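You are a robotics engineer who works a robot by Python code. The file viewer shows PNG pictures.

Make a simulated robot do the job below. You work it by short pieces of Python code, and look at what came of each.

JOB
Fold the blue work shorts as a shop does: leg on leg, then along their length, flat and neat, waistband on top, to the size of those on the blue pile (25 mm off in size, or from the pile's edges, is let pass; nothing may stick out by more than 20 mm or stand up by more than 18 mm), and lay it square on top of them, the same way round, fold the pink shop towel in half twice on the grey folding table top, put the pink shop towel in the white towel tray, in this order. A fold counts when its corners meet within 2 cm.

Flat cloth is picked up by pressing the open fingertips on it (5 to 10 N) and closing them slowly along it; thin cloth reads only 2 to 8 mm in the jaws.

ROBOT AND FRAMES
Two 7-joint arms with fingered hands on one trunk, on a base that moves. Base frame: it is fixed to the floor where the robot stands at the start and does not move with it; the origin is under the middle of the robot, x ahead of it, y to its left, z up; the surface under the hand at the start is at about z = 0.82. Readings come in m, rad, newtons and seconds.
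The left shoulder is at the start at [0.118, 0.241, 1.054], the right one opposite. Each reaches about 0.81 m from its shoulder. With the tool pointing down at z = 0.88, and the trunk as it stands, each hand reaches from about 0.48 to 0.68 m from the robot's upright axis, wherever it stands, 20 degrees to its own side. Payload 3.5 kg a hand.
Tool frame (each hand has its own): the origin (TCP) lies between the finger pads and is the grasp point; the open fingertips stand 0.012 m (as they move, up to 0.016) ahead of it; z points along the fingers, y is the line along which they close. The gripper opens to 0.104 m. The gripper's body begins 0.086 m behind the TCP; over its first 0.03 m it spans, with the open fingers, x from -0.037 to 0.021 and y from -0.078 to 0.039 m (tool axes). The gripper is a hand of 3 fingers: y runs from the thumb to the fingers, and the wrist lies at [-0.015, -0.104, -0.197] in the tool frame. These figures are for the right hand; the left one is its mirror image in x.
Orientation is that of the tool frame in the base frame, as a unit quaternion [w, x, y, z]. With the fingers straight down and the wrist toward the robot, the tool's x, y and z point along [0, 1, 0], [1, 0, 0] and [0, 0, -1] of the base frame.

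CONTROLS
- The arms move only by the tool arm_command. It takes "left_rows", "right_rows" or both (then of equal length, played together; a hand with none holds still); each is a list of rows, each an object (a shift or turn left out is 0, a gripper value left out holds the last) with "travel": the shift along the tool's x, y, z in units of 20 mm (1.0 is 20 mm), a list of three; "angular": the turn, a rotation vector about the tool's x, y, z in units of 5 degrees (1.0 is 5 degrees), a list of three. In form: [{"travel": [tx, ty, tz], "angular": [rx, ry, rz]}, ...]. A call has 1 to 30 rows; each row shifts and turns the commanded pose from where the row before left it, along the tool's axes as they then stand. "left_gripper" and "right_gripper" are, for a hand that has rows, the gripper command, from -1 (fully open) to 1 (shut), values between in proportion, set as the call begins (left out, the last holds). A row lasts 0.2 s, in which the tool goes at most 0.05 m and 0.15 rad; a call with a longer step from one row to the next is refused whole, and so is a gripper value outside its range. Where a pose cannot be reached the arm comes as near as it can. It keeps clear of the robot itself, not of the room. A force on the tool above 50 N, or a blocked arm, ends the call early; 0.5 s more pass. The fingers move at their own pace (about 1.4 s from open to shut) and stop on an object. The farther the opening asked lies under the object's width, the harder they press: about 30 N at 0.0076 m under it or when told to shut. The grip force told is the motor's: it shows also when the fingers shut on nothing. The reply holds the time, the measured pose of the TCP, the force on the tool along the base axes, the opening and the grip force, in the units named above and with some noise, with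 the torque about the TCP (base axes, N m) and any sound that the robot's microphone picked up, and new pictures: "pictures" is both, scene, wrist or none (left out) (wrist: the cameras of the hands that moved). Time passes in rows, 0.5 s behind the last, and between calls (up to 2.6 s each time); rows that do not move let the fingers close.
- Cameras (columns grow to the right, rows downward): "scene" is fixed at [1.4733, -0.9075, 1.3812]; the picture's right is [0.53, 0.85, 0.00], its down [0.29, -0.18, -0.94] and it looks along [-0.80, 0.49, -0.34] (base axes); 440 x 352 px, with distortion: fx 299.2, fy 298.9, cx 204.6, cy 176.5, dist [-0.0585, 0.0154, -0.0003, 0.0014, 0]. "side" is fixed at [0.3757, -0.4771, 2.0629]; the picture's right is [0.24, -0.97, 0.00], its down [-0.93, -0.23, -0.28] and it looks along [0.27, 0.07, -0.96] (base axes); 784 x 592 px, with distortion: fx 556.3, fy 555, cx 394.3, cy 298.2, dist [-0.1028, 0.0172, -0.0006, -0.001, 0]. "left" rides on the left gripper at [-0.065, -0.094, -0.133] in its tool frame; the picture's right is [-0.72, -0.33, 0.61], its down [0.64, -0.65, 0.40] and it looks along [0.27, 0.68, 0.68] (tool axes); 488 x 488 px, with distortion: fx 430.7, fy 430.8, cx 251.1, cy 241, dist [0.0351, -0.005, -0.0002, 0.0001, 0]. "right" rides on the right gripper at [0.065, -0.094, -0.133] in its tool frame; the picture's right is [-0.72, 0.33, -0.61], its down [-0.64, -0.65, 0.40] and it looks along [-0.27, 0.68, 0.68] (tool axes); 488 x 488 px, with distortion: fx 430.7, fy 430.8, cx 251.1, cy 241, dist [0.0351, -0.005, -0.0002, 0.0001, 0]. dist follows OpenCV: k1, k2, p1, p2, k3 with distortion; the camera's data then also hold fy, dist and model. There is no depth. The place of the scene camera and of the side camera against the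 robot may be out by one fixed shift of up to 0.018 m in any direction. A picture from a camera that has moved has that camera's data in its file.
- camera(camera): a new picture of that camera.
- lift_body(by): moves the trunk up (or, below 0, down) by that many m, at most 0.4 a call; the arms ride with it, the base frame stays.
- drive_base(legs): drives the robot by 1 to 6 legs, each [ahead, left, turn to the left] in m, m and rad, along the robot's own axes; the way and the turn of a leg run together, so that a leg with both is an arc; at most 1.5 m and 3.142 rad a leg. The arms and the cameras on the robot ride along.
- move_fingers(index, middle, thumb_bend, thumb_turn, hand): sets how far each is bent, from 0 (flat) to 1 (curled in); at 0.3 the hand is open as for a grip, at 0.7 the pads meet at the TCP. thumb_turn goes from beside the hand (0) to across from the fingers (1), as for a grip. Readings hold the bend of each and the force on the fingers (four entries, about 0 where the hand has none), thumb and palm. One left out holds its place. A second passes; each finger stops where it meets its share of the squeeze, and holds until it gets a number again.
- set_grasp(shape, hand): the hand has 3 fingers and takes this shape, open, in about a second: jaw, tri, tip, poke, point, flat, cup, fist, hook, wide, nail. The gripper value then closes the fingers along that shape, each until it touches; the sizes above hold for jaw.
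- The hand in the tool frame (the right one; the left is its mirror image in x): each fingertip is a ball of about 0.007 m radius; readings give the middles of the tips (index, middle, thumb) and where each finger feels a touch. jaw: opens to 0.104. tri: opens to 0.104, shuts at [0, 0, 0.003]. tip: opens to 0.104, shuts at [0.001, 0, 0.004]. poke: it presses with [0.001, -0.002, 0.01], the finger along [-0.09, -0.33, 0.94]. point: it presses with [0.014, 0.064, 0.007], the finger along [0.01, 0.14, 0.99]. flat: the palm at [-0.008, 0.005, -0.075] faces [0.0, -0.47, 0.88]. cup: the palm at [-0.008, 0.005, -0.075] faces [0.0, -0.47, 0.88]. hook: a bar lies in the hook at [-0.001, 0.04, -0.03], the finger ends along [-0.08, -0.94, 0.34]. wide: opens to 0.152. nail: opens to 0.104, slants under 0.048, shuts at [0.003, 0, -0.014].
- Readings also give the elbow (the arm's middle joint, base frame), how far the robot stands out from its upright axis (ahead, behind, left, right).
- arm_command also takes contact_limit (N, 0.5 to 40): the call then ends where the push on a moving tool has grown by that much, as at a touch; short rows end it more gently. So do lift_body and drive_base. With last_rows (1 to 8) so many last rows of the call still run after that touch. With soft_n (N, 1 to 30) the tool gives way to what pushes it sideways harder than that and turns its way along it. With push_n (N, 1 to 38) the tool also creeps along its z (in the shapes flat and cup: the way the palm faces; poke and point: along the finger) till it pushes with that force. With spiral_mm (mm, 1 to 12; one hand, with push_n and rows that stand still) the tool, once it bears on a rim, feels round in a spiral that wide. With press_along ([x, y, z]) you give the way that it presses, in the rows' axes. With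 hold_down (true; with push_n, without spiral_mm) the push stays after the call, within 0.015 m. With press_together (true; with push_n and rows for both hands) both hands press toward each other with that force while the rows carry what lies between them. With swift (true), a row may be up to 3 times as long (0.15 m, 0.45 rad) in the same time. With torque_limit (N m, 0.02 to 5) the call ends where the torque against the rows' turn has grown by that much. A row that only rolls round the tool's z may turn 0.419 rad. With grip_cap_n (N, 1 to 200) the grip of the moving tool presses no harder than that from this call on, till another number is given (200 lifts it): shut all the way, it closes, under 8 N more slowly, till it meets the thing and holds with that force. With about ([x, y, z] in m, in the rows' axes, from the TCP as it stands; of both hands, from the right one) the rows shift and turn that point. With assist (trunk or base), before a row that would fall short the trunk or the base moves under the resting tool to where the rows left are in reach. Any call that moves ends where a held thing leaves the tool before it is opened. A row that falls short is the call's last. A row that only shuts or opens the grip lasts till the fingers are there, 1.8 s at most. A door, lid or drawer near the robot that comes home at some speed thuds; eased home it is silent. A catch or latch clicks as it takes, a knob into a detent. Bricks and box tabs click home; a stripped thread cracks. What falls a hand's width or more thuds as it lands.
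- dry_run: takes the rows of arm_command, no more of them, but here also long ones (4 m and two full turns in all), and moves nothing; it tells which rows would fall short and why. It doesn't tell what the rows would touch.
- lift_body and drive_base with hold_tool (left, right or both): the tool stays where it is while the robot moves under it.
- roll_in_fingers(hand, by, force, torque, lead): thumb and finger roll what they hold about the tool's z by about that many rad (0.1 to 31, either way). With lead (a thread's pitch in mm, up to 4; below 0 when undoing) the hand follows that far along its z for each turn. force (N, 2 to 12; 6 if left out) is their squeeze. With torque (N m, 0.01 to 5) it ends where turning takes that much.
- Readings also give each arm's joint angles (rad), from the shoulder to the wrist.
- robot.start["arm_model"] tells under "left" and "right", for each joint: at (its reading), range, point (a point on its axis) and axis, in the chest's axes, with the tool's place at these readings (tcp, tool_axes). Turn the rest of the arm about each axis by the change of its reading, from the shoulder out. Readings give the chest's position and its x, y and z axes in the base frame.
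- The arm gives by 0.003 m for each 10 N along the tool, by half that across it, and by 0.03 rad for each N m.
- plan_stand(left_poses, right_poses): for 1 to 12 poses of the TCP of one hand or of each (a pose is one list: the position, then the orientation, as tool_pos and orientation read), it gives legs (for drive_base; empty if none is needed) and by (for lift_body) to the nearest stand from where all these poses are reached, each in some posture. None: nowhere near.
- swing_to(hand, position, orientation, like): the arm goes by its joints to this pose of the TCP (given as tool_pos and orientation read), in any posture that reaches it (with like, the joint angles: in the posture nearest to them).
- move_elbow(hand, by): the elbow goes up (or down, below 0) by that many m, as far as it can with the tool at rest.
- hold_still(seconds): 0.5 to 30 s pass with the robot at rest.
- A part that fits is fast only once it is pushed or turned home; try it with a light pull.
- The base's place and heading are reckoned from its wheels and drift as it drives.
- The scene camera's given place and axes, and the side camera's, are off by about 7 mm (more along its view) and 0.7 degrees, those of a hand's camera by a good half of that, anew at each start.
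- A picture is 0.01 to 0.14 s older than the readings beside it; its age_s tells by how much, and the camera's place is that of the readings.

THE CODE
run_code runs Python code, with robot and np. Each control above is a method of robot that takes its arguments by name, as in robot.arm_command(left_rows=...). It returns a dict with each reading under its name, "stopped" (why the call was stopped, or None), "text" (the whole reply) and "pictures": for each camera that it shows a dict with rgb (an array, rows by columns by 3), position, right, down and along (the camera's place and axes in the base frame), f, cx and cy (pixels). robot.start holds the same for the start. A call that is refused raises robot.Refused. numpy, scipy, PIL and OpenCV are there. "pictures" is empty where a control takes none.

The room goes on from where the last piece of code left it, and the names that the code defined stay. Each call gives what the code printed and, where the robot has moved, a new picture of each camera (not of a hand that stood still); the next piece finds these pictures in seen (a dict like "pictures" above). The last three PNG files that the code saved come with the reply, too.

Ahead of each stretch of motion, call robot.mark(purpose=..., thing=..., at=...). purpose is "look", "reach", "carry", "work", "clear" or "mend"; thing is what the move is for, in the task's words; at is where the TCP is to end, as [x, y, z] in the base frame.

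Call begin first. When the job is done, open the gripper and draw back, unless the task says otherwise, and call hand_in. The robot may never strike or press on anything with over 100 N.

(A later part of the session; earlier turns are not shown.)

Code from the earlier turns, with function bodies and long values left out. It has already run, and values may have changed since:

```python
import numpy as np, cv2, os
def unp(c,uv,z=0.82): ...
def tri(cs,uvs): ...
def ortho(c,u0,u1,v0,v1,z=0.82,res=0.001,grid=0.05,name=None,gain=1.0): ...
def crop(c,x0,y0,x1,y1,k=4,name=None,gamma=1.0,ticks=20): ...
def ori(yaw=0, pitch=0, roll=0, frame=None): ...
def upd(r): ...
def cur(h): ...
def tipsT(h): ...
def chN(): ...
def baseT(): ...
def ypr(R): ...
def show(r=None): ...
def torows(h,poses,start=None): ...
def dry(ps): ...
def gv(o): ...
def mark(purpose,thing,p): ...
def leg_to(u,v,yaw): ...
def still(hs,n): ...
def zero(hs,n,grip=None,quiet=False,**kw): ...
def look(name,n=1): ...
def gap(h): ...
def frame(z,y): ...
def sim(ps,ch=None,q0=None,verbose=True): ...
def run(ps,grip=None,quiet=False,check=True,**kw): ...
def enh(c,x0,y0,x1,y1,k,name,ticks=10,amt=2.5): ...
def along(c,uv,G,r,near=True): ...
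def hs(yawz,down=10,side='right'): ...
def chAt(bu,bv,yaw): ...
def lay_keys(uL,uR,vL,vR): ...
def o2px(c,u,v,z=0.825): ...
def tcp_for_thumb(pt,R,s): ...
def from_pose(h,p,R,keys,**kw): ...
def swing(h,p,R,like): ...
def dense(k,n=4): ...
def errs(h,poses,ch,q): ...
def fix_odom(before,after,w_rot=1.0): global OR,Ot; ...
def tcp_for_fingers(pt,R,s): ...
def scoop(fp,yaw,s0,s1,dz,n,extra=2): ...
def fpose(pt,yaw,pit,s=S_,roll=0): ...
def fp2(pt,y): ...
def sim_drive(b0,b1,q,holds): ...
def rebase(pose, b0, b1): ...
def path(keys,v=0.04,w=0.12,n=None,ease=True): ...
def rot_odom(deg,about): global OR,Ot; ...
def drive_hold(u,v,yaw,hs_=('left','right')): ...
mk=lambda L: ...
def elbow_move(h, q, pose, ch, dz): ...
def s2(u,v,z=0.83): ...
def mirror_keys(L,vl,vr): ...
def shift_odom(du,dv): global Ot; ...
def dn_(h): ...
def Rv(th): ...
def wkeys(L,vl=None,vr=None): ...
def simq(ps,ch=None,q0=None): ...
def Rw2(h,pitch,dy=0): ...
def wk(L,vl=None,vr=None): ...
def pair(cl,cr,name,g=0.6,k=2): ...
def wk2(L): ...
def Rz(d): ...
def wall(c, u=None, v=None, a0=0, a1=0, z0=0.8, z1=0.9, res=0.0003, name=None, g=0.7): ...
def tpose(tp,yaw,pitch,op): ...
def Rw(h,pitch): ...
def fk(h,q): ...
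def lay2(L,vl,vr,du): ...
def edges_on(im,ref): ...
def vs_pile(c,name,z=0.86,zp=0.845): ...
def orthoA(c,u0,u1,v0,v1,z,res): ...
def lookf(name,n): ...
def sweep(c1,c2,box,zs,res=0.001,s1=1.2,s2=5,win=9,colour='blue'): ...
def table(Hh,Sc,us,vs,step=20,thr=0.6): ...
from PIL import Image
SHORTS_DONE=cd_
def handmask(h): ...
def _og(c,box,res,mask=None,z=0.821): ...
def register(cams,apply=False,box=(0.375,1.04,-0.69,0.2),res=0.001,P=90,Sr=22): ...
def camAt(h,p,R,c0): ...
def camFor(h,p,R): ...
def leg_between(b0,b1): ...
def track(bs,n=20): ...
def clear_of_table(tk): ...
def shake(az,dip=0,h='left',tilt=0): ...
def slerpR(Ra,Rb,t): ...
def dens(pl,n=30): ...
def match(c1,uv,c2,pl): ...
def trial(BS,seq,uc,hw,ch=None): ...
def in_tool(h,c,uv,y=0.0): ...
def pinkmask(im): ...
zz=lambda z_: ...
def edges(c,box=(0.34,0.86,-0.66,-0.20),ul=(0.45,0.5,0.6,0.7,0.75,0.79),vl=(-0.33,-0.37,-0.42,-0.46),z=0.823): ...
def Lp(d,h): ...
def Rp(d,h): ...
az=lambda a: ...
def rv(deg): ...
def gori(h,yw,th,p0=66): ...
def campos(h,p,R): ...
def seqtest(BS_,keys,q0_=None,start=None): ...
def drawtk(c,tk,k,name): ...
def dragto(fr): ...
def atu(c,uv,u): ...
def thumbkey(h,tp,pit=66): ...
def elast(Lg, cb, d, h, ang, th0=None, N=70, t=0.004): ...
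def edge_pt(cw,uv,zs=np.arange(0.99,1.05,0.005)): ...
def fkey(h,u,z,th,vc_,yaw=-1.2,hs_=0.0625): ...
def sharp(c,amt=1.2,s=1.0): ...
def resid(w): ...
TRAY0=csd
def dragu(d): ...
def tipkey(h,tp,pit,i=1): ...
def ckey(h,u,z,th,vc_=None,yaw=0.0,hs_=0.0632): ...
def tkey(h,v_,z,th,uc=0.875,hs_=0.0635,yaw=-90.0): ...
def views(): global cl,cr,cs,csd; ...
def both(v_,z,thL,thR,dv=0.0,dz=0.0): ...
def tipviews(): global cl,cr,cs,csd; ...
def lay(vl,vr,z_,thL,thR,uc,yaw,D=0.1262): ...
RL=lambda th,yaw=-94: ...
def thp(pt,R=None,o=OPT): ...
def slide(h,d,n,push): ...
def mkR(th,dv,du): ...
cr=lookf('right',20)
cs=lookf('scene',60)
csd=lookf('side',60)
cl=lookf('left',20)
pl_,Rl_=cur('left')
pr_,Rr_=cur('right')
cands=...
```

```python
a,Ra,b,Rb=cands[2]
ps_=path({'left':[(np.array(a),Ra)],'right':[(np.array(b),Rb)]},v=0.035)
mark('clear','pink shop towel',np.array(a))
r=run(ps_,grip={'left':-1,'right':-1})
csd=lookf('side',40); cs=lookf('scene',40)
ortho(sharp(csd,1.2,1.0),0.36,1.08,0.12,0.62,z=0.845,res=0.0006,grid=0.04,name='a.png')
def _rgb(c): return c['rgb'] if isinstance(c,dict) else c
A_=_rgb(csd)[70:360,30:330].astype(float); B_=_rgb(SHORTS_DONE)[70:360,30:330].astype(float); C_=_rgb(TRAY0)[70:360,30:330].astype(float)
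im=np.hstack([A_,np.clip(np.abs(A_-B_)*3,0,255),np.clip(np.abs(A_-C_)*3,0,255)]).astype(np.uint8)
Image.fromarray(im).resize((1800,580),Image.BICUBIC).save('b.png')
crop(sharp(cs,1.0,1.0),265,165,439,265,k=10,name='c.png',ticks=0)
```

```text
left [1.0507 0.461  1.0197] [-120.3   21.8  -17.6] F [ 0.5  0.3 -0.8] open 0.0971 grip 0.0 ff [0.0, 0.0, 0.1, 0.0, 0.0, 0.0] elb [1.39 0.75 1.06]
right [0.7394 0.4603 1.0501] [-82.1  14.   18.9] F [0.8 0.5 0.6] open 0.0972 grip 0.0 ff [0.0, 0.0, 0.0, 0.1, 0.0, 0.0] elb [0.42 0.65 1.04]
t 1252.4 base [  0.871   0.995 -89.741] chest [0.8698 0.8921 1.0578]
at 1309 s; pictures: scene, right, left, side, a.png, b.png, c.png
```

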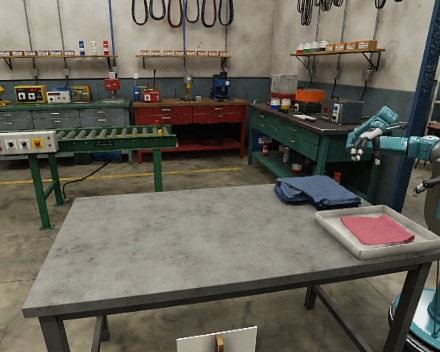

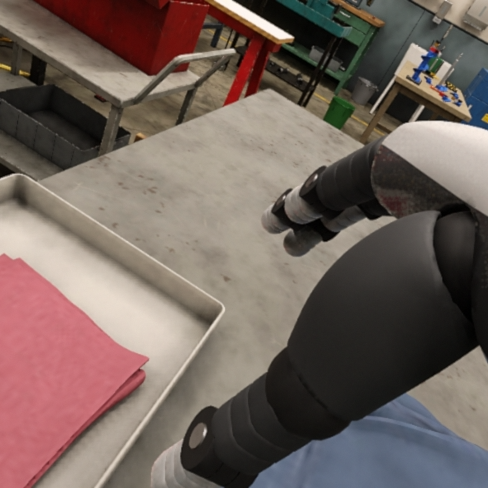

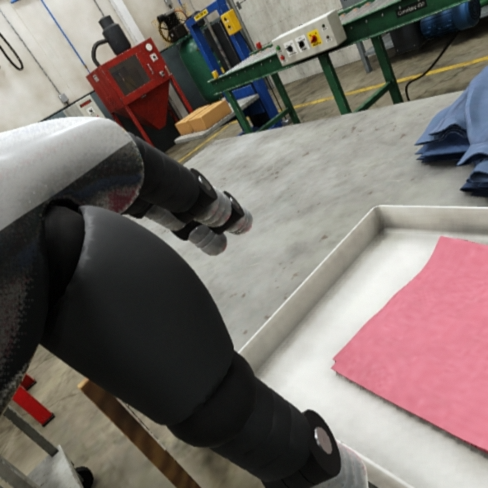

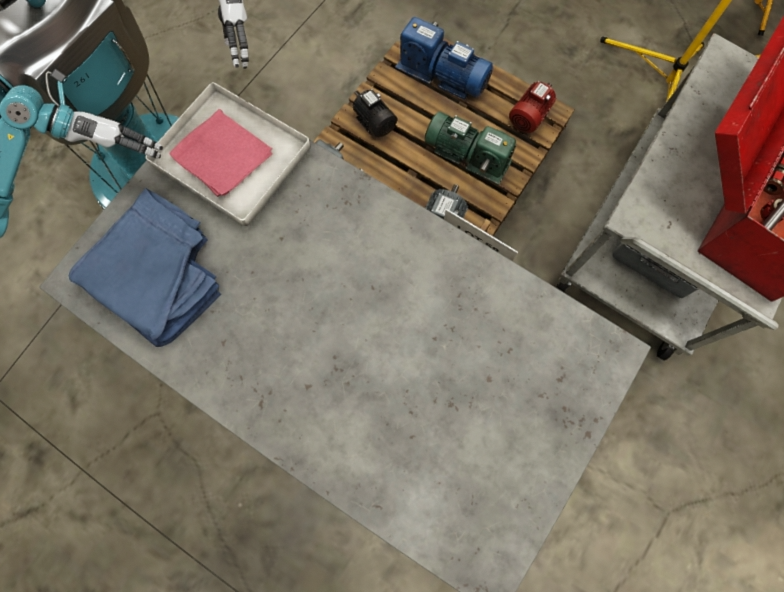

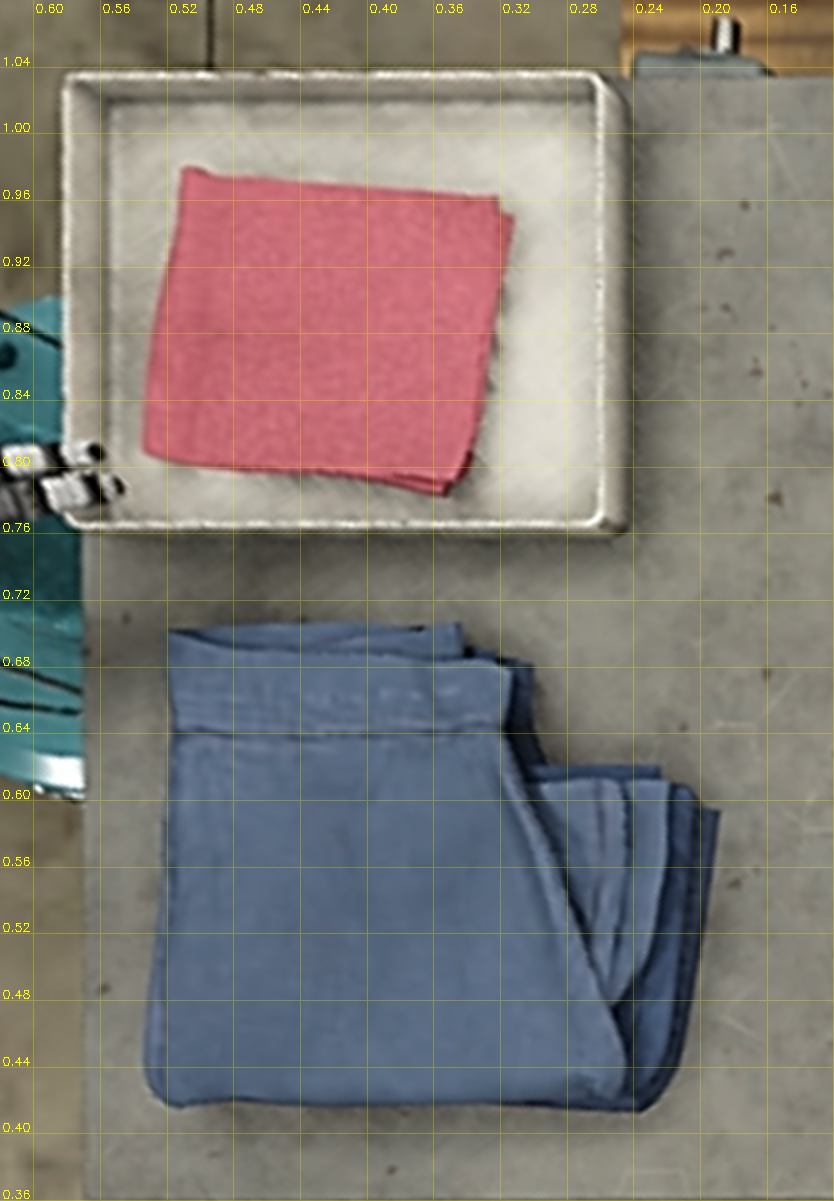

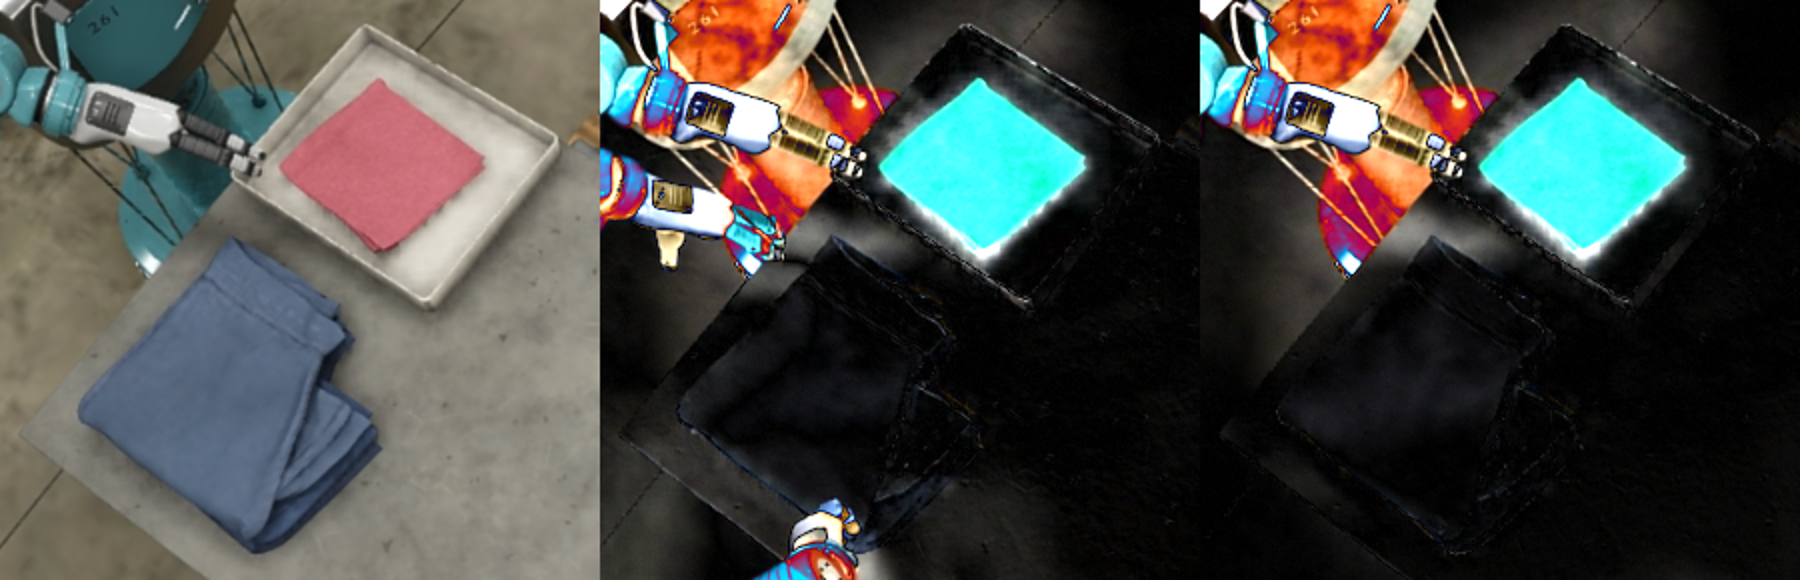

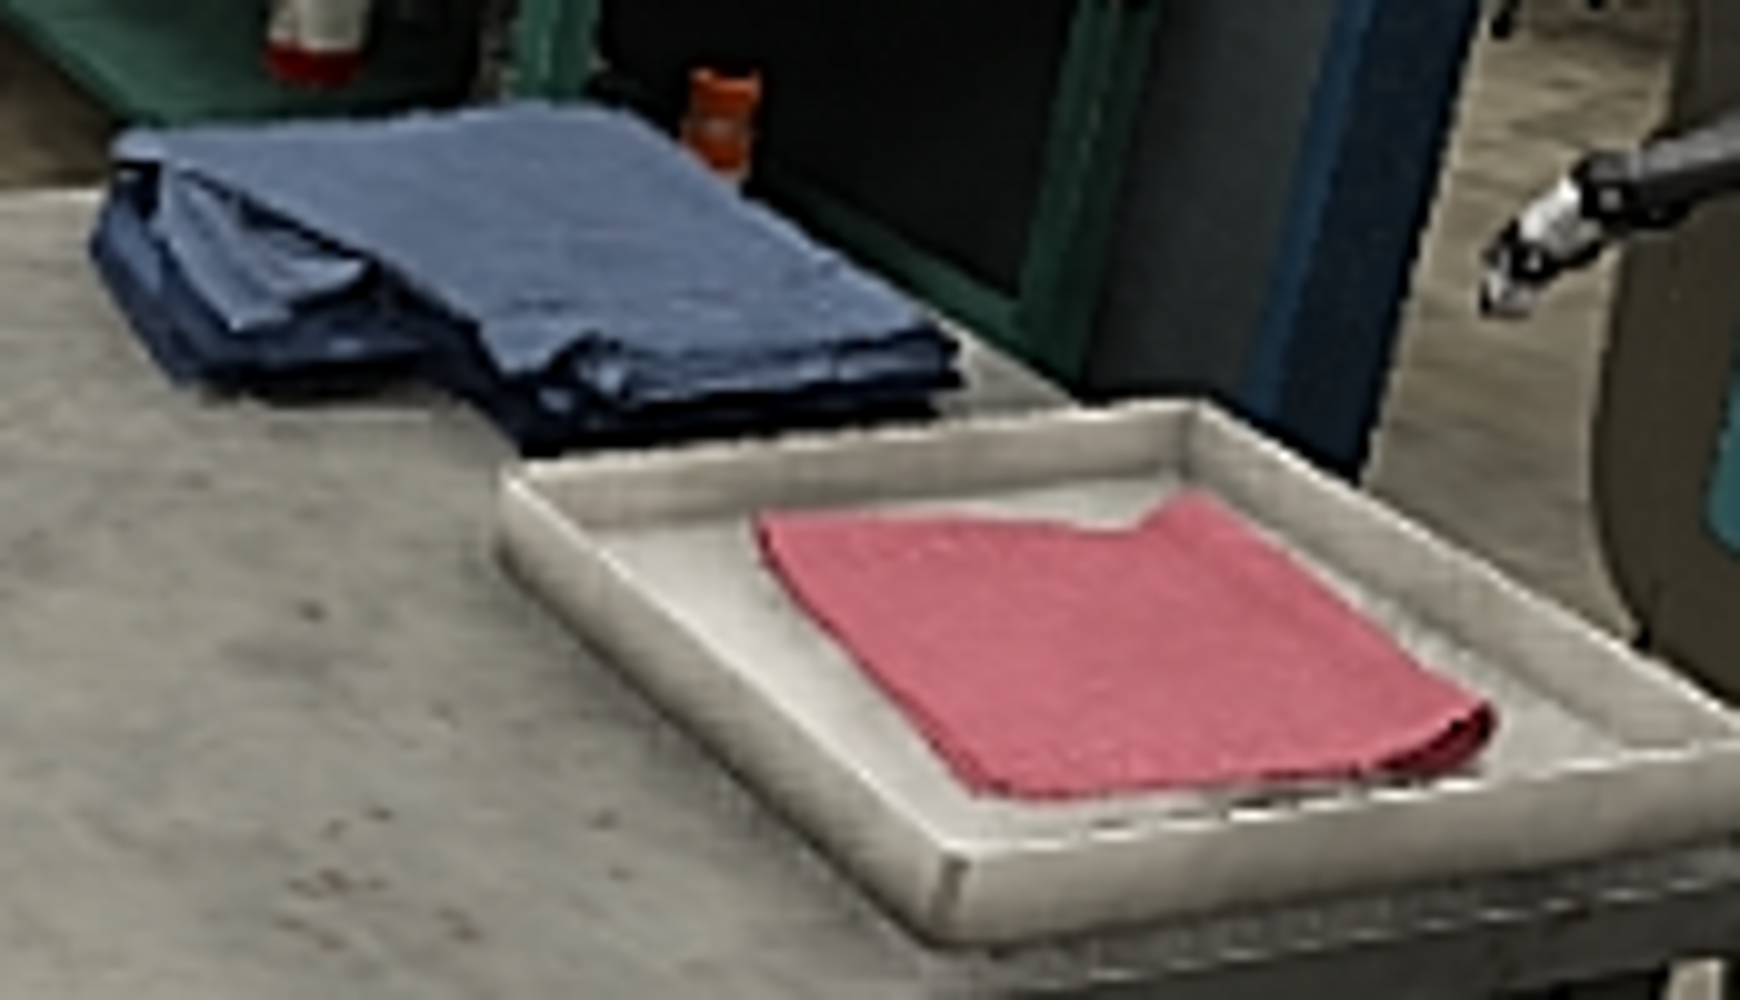

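```python
csd=lookf('side',50); cs=lookf('scene',40); cr=lookf('right',15); cl=lookf('left',15)
ortho(sharp(csd,1.2,1.0),0.76,1.03,0.28,0.57,z=0.832,res=0.0003,grid=0.02,name='a.png')
vs_pile(csd,'b.png')
i1=crop(cr,0,235,170,420,k=5,ticks=10); i2=crop(cl,315,225,485,410,k=5,ticks=10)
Image.fromarray(np.hstack([i1,i2])).save('c.png')
show()
```

```text
left [1.0507 0.461  1.0197] [-120.3   21.8  -17.6] F [ 0.5  0.3 -0.8] open 0.0971 grip 0.0 ff [0.0, 0.0, 0.1, 0.0, 0.0, 0.0] elb [1.39 0.75 1.06]
right [0.7394 0.4603 1.0501] [-82.1  14.   18.9] F [0.8 0.5 0.6] open 0.0972 grip 0.0 ff [0.0, 0.0, 0.0, 0.1, 0.0, 0.0] elb [0.42 0.65 1.04]
t 1252.4 base [  0.871   0.995 -89.741] chest [0.8698 0.8921 1.0578]
at 1394 s; pictures: a.png, b.png, c.png
```

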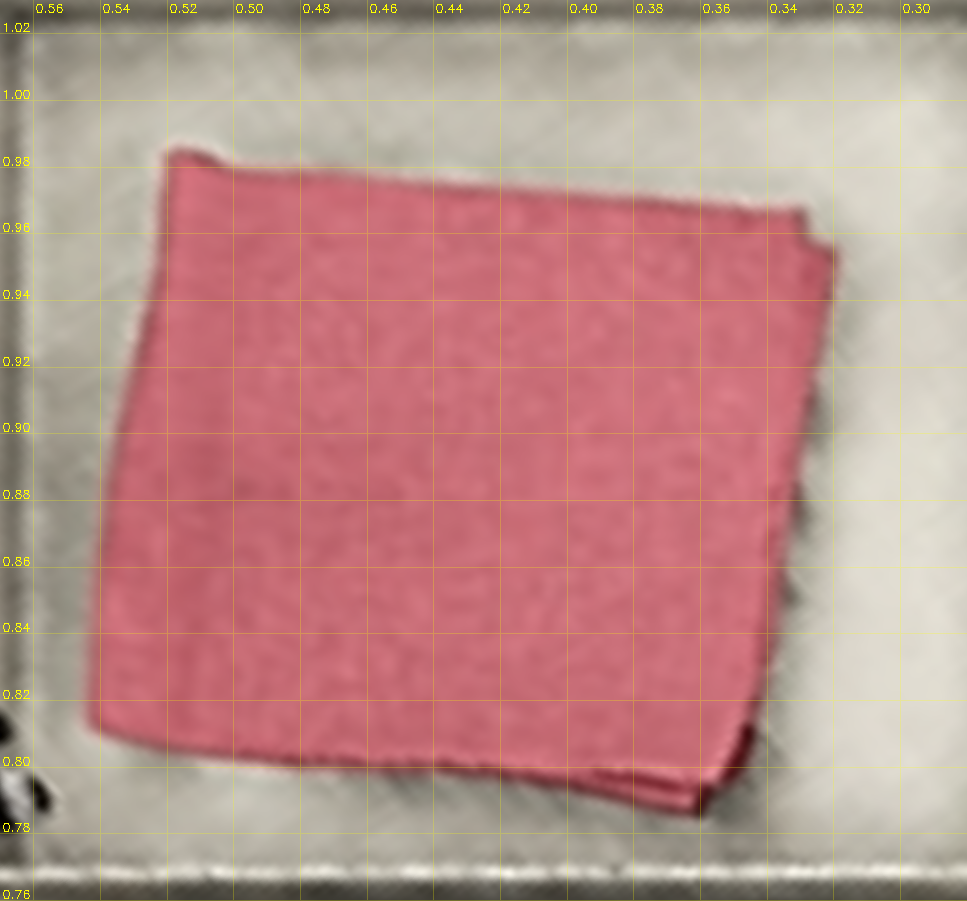

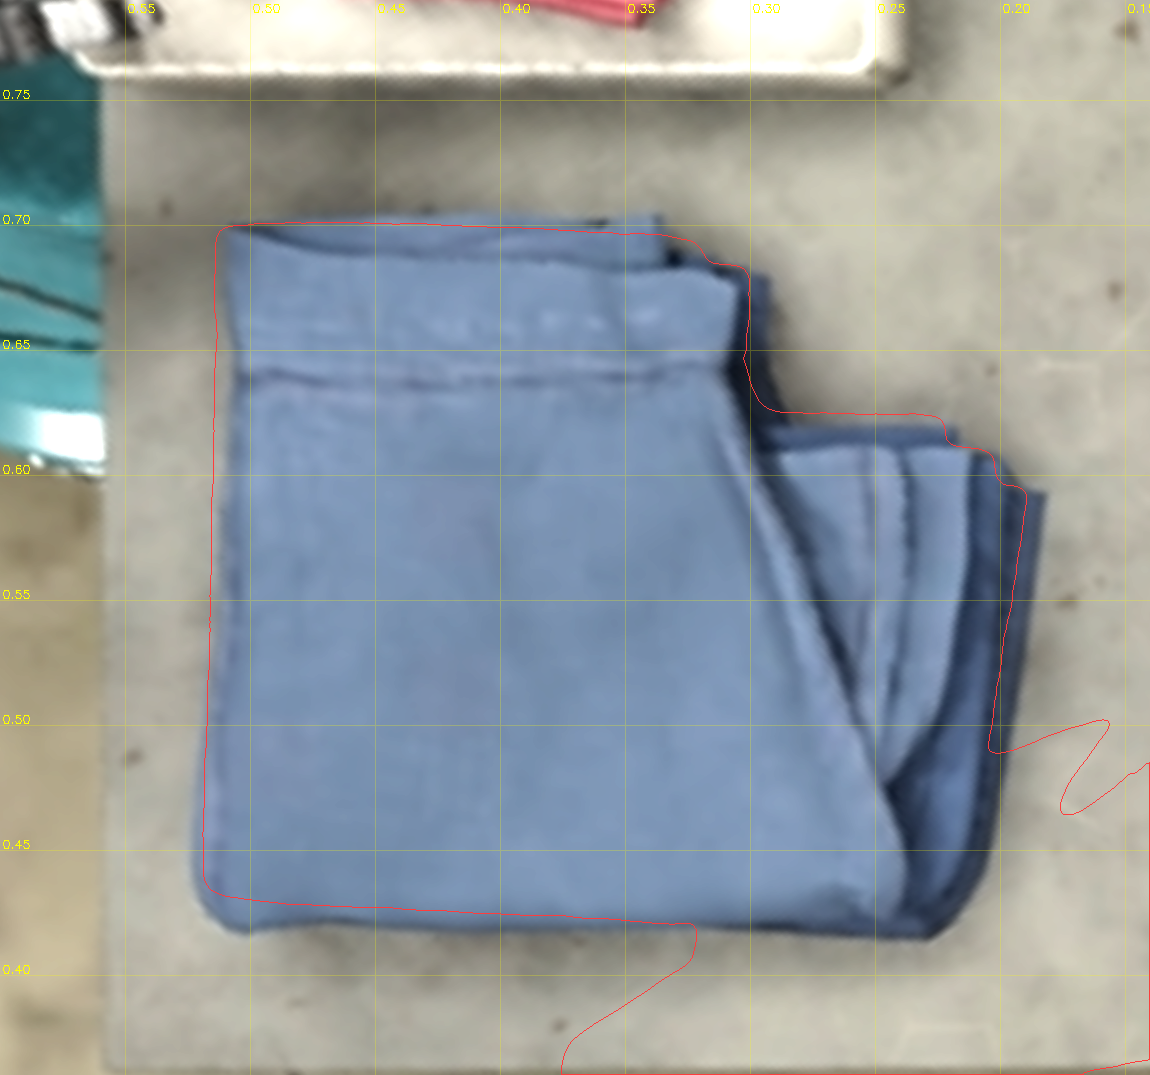

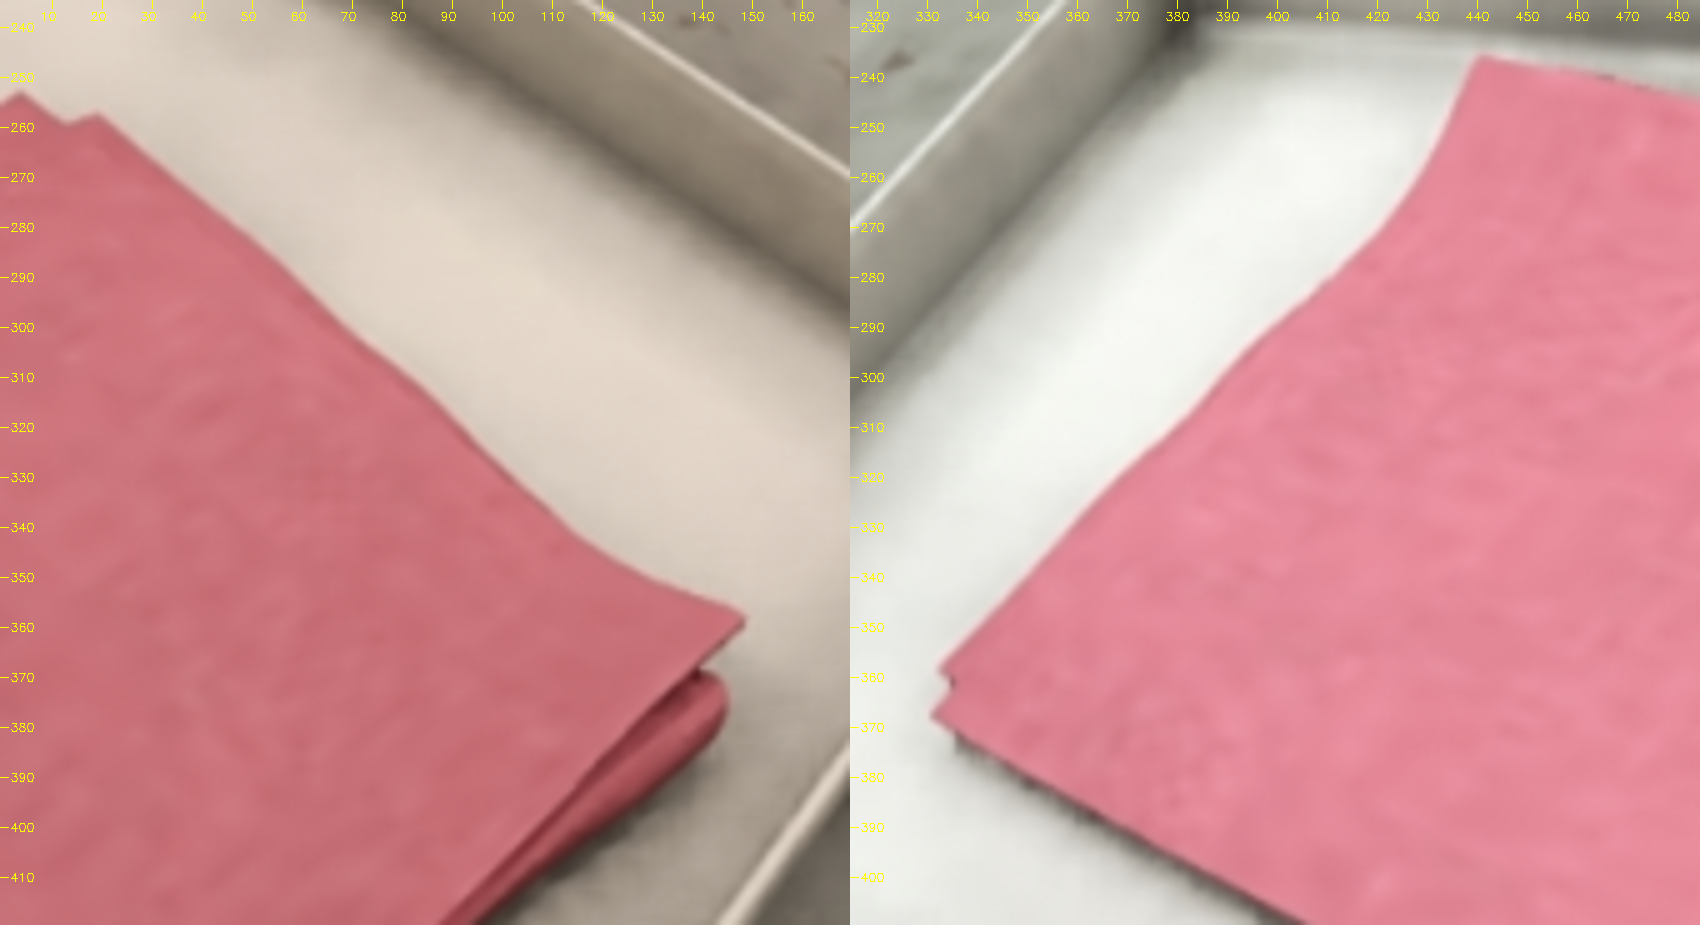

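```python
crop(cl,322,345,362,390,k=22,name='a.png',gamma=0.8,ticks=5)
for nm,uv,z_ in [('A',(330.5,367.5),0.832),('B',(332,358.3),0.830),('dot',(335.3,361),0.828),('dark',(335.7,373.8),0.827)]:
    print(nm,unp(cl,np.array([uv]),z_))
print('A',tri([cl,cr],[(330.5,367.5),(3.7,252.7)]),'B',tri([cl,cr],[(332,358.3),(19,257.2)]))
print('top end',tri([cl,cr],[(440.5,235.5),(149,358.5)]))
ortho(cl,0.925,0.995,0.295,0.365,z=0.829,res=0.00008,grid=0.01,name='b.png')
```

```text
A [[0.9703 0.3307 0.832 ]]
B [[0.9604 0.3235 0.83  ]]
dot [[0.9606 0.3267 0.828 ]]
dark [[0.9713 0.3352 0.827 ]]
A (array([0.9694, 0.3293, 0.83  ]), [0.0003, 0.0003]) B (array([0.9589, 0.3211, 0.8268]), [0.0004, 0.0004])
top end (array([0.7928, 0.3458, 0.8431]), [0.0006, 0.0006])
at 1394 s; pictures: a.png, b.png
```

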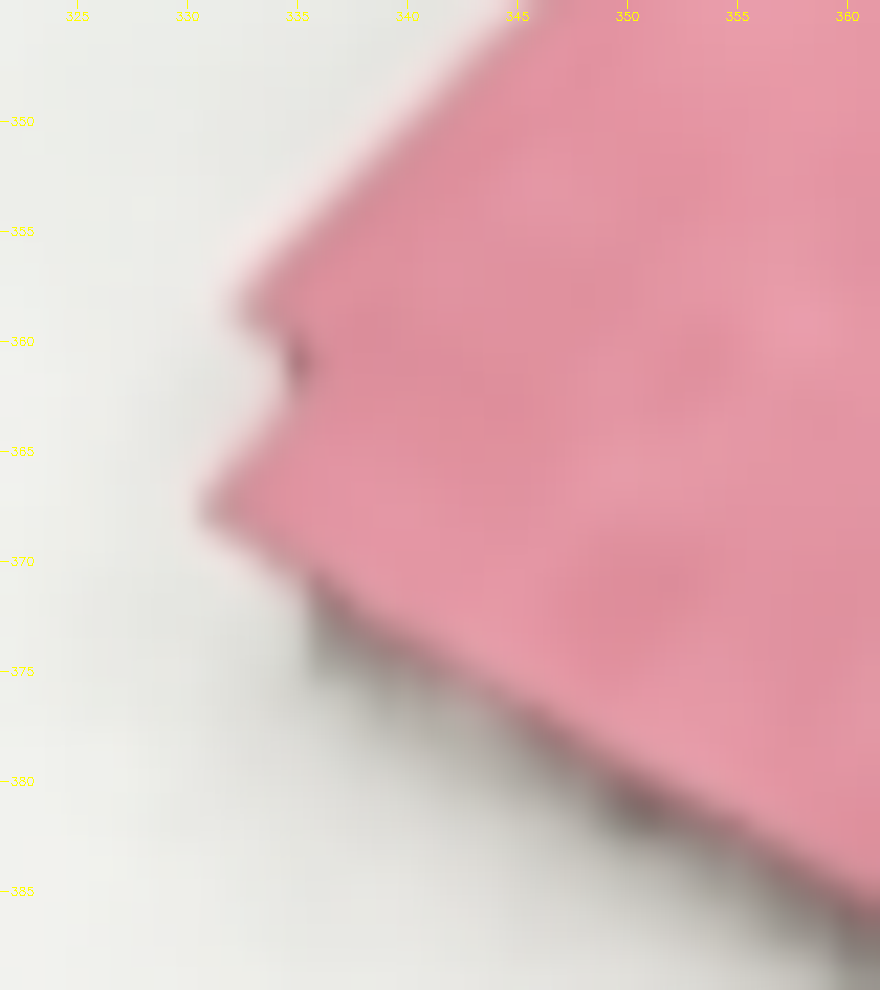

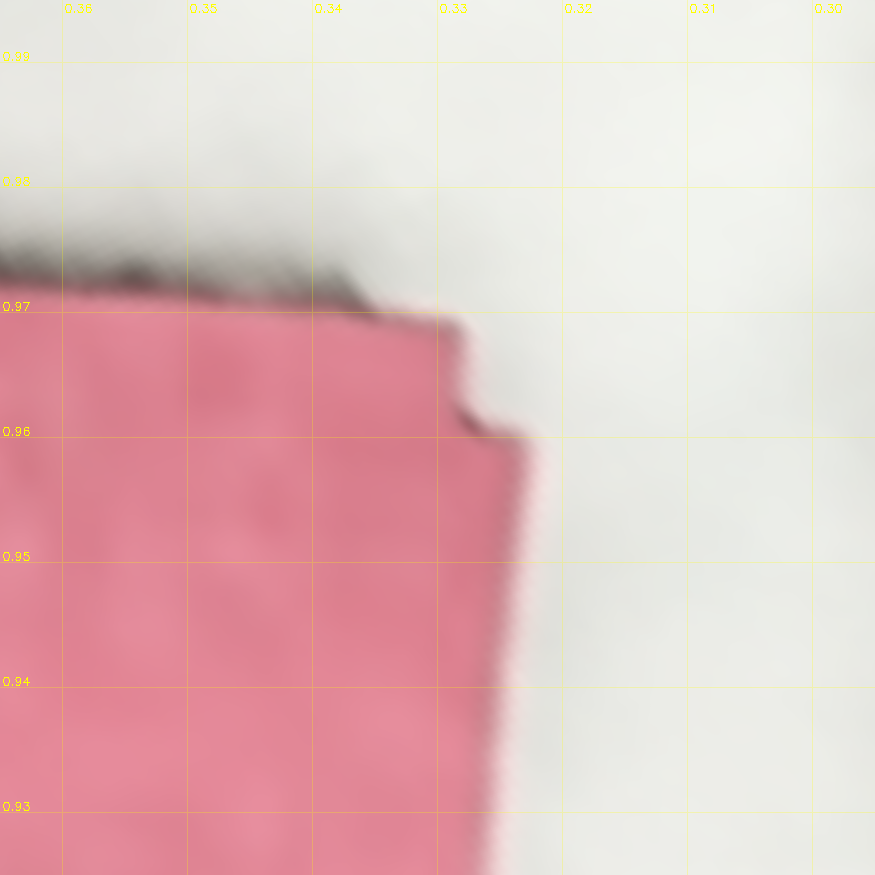

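Request:
hand_in()

```text
Handed in.
```

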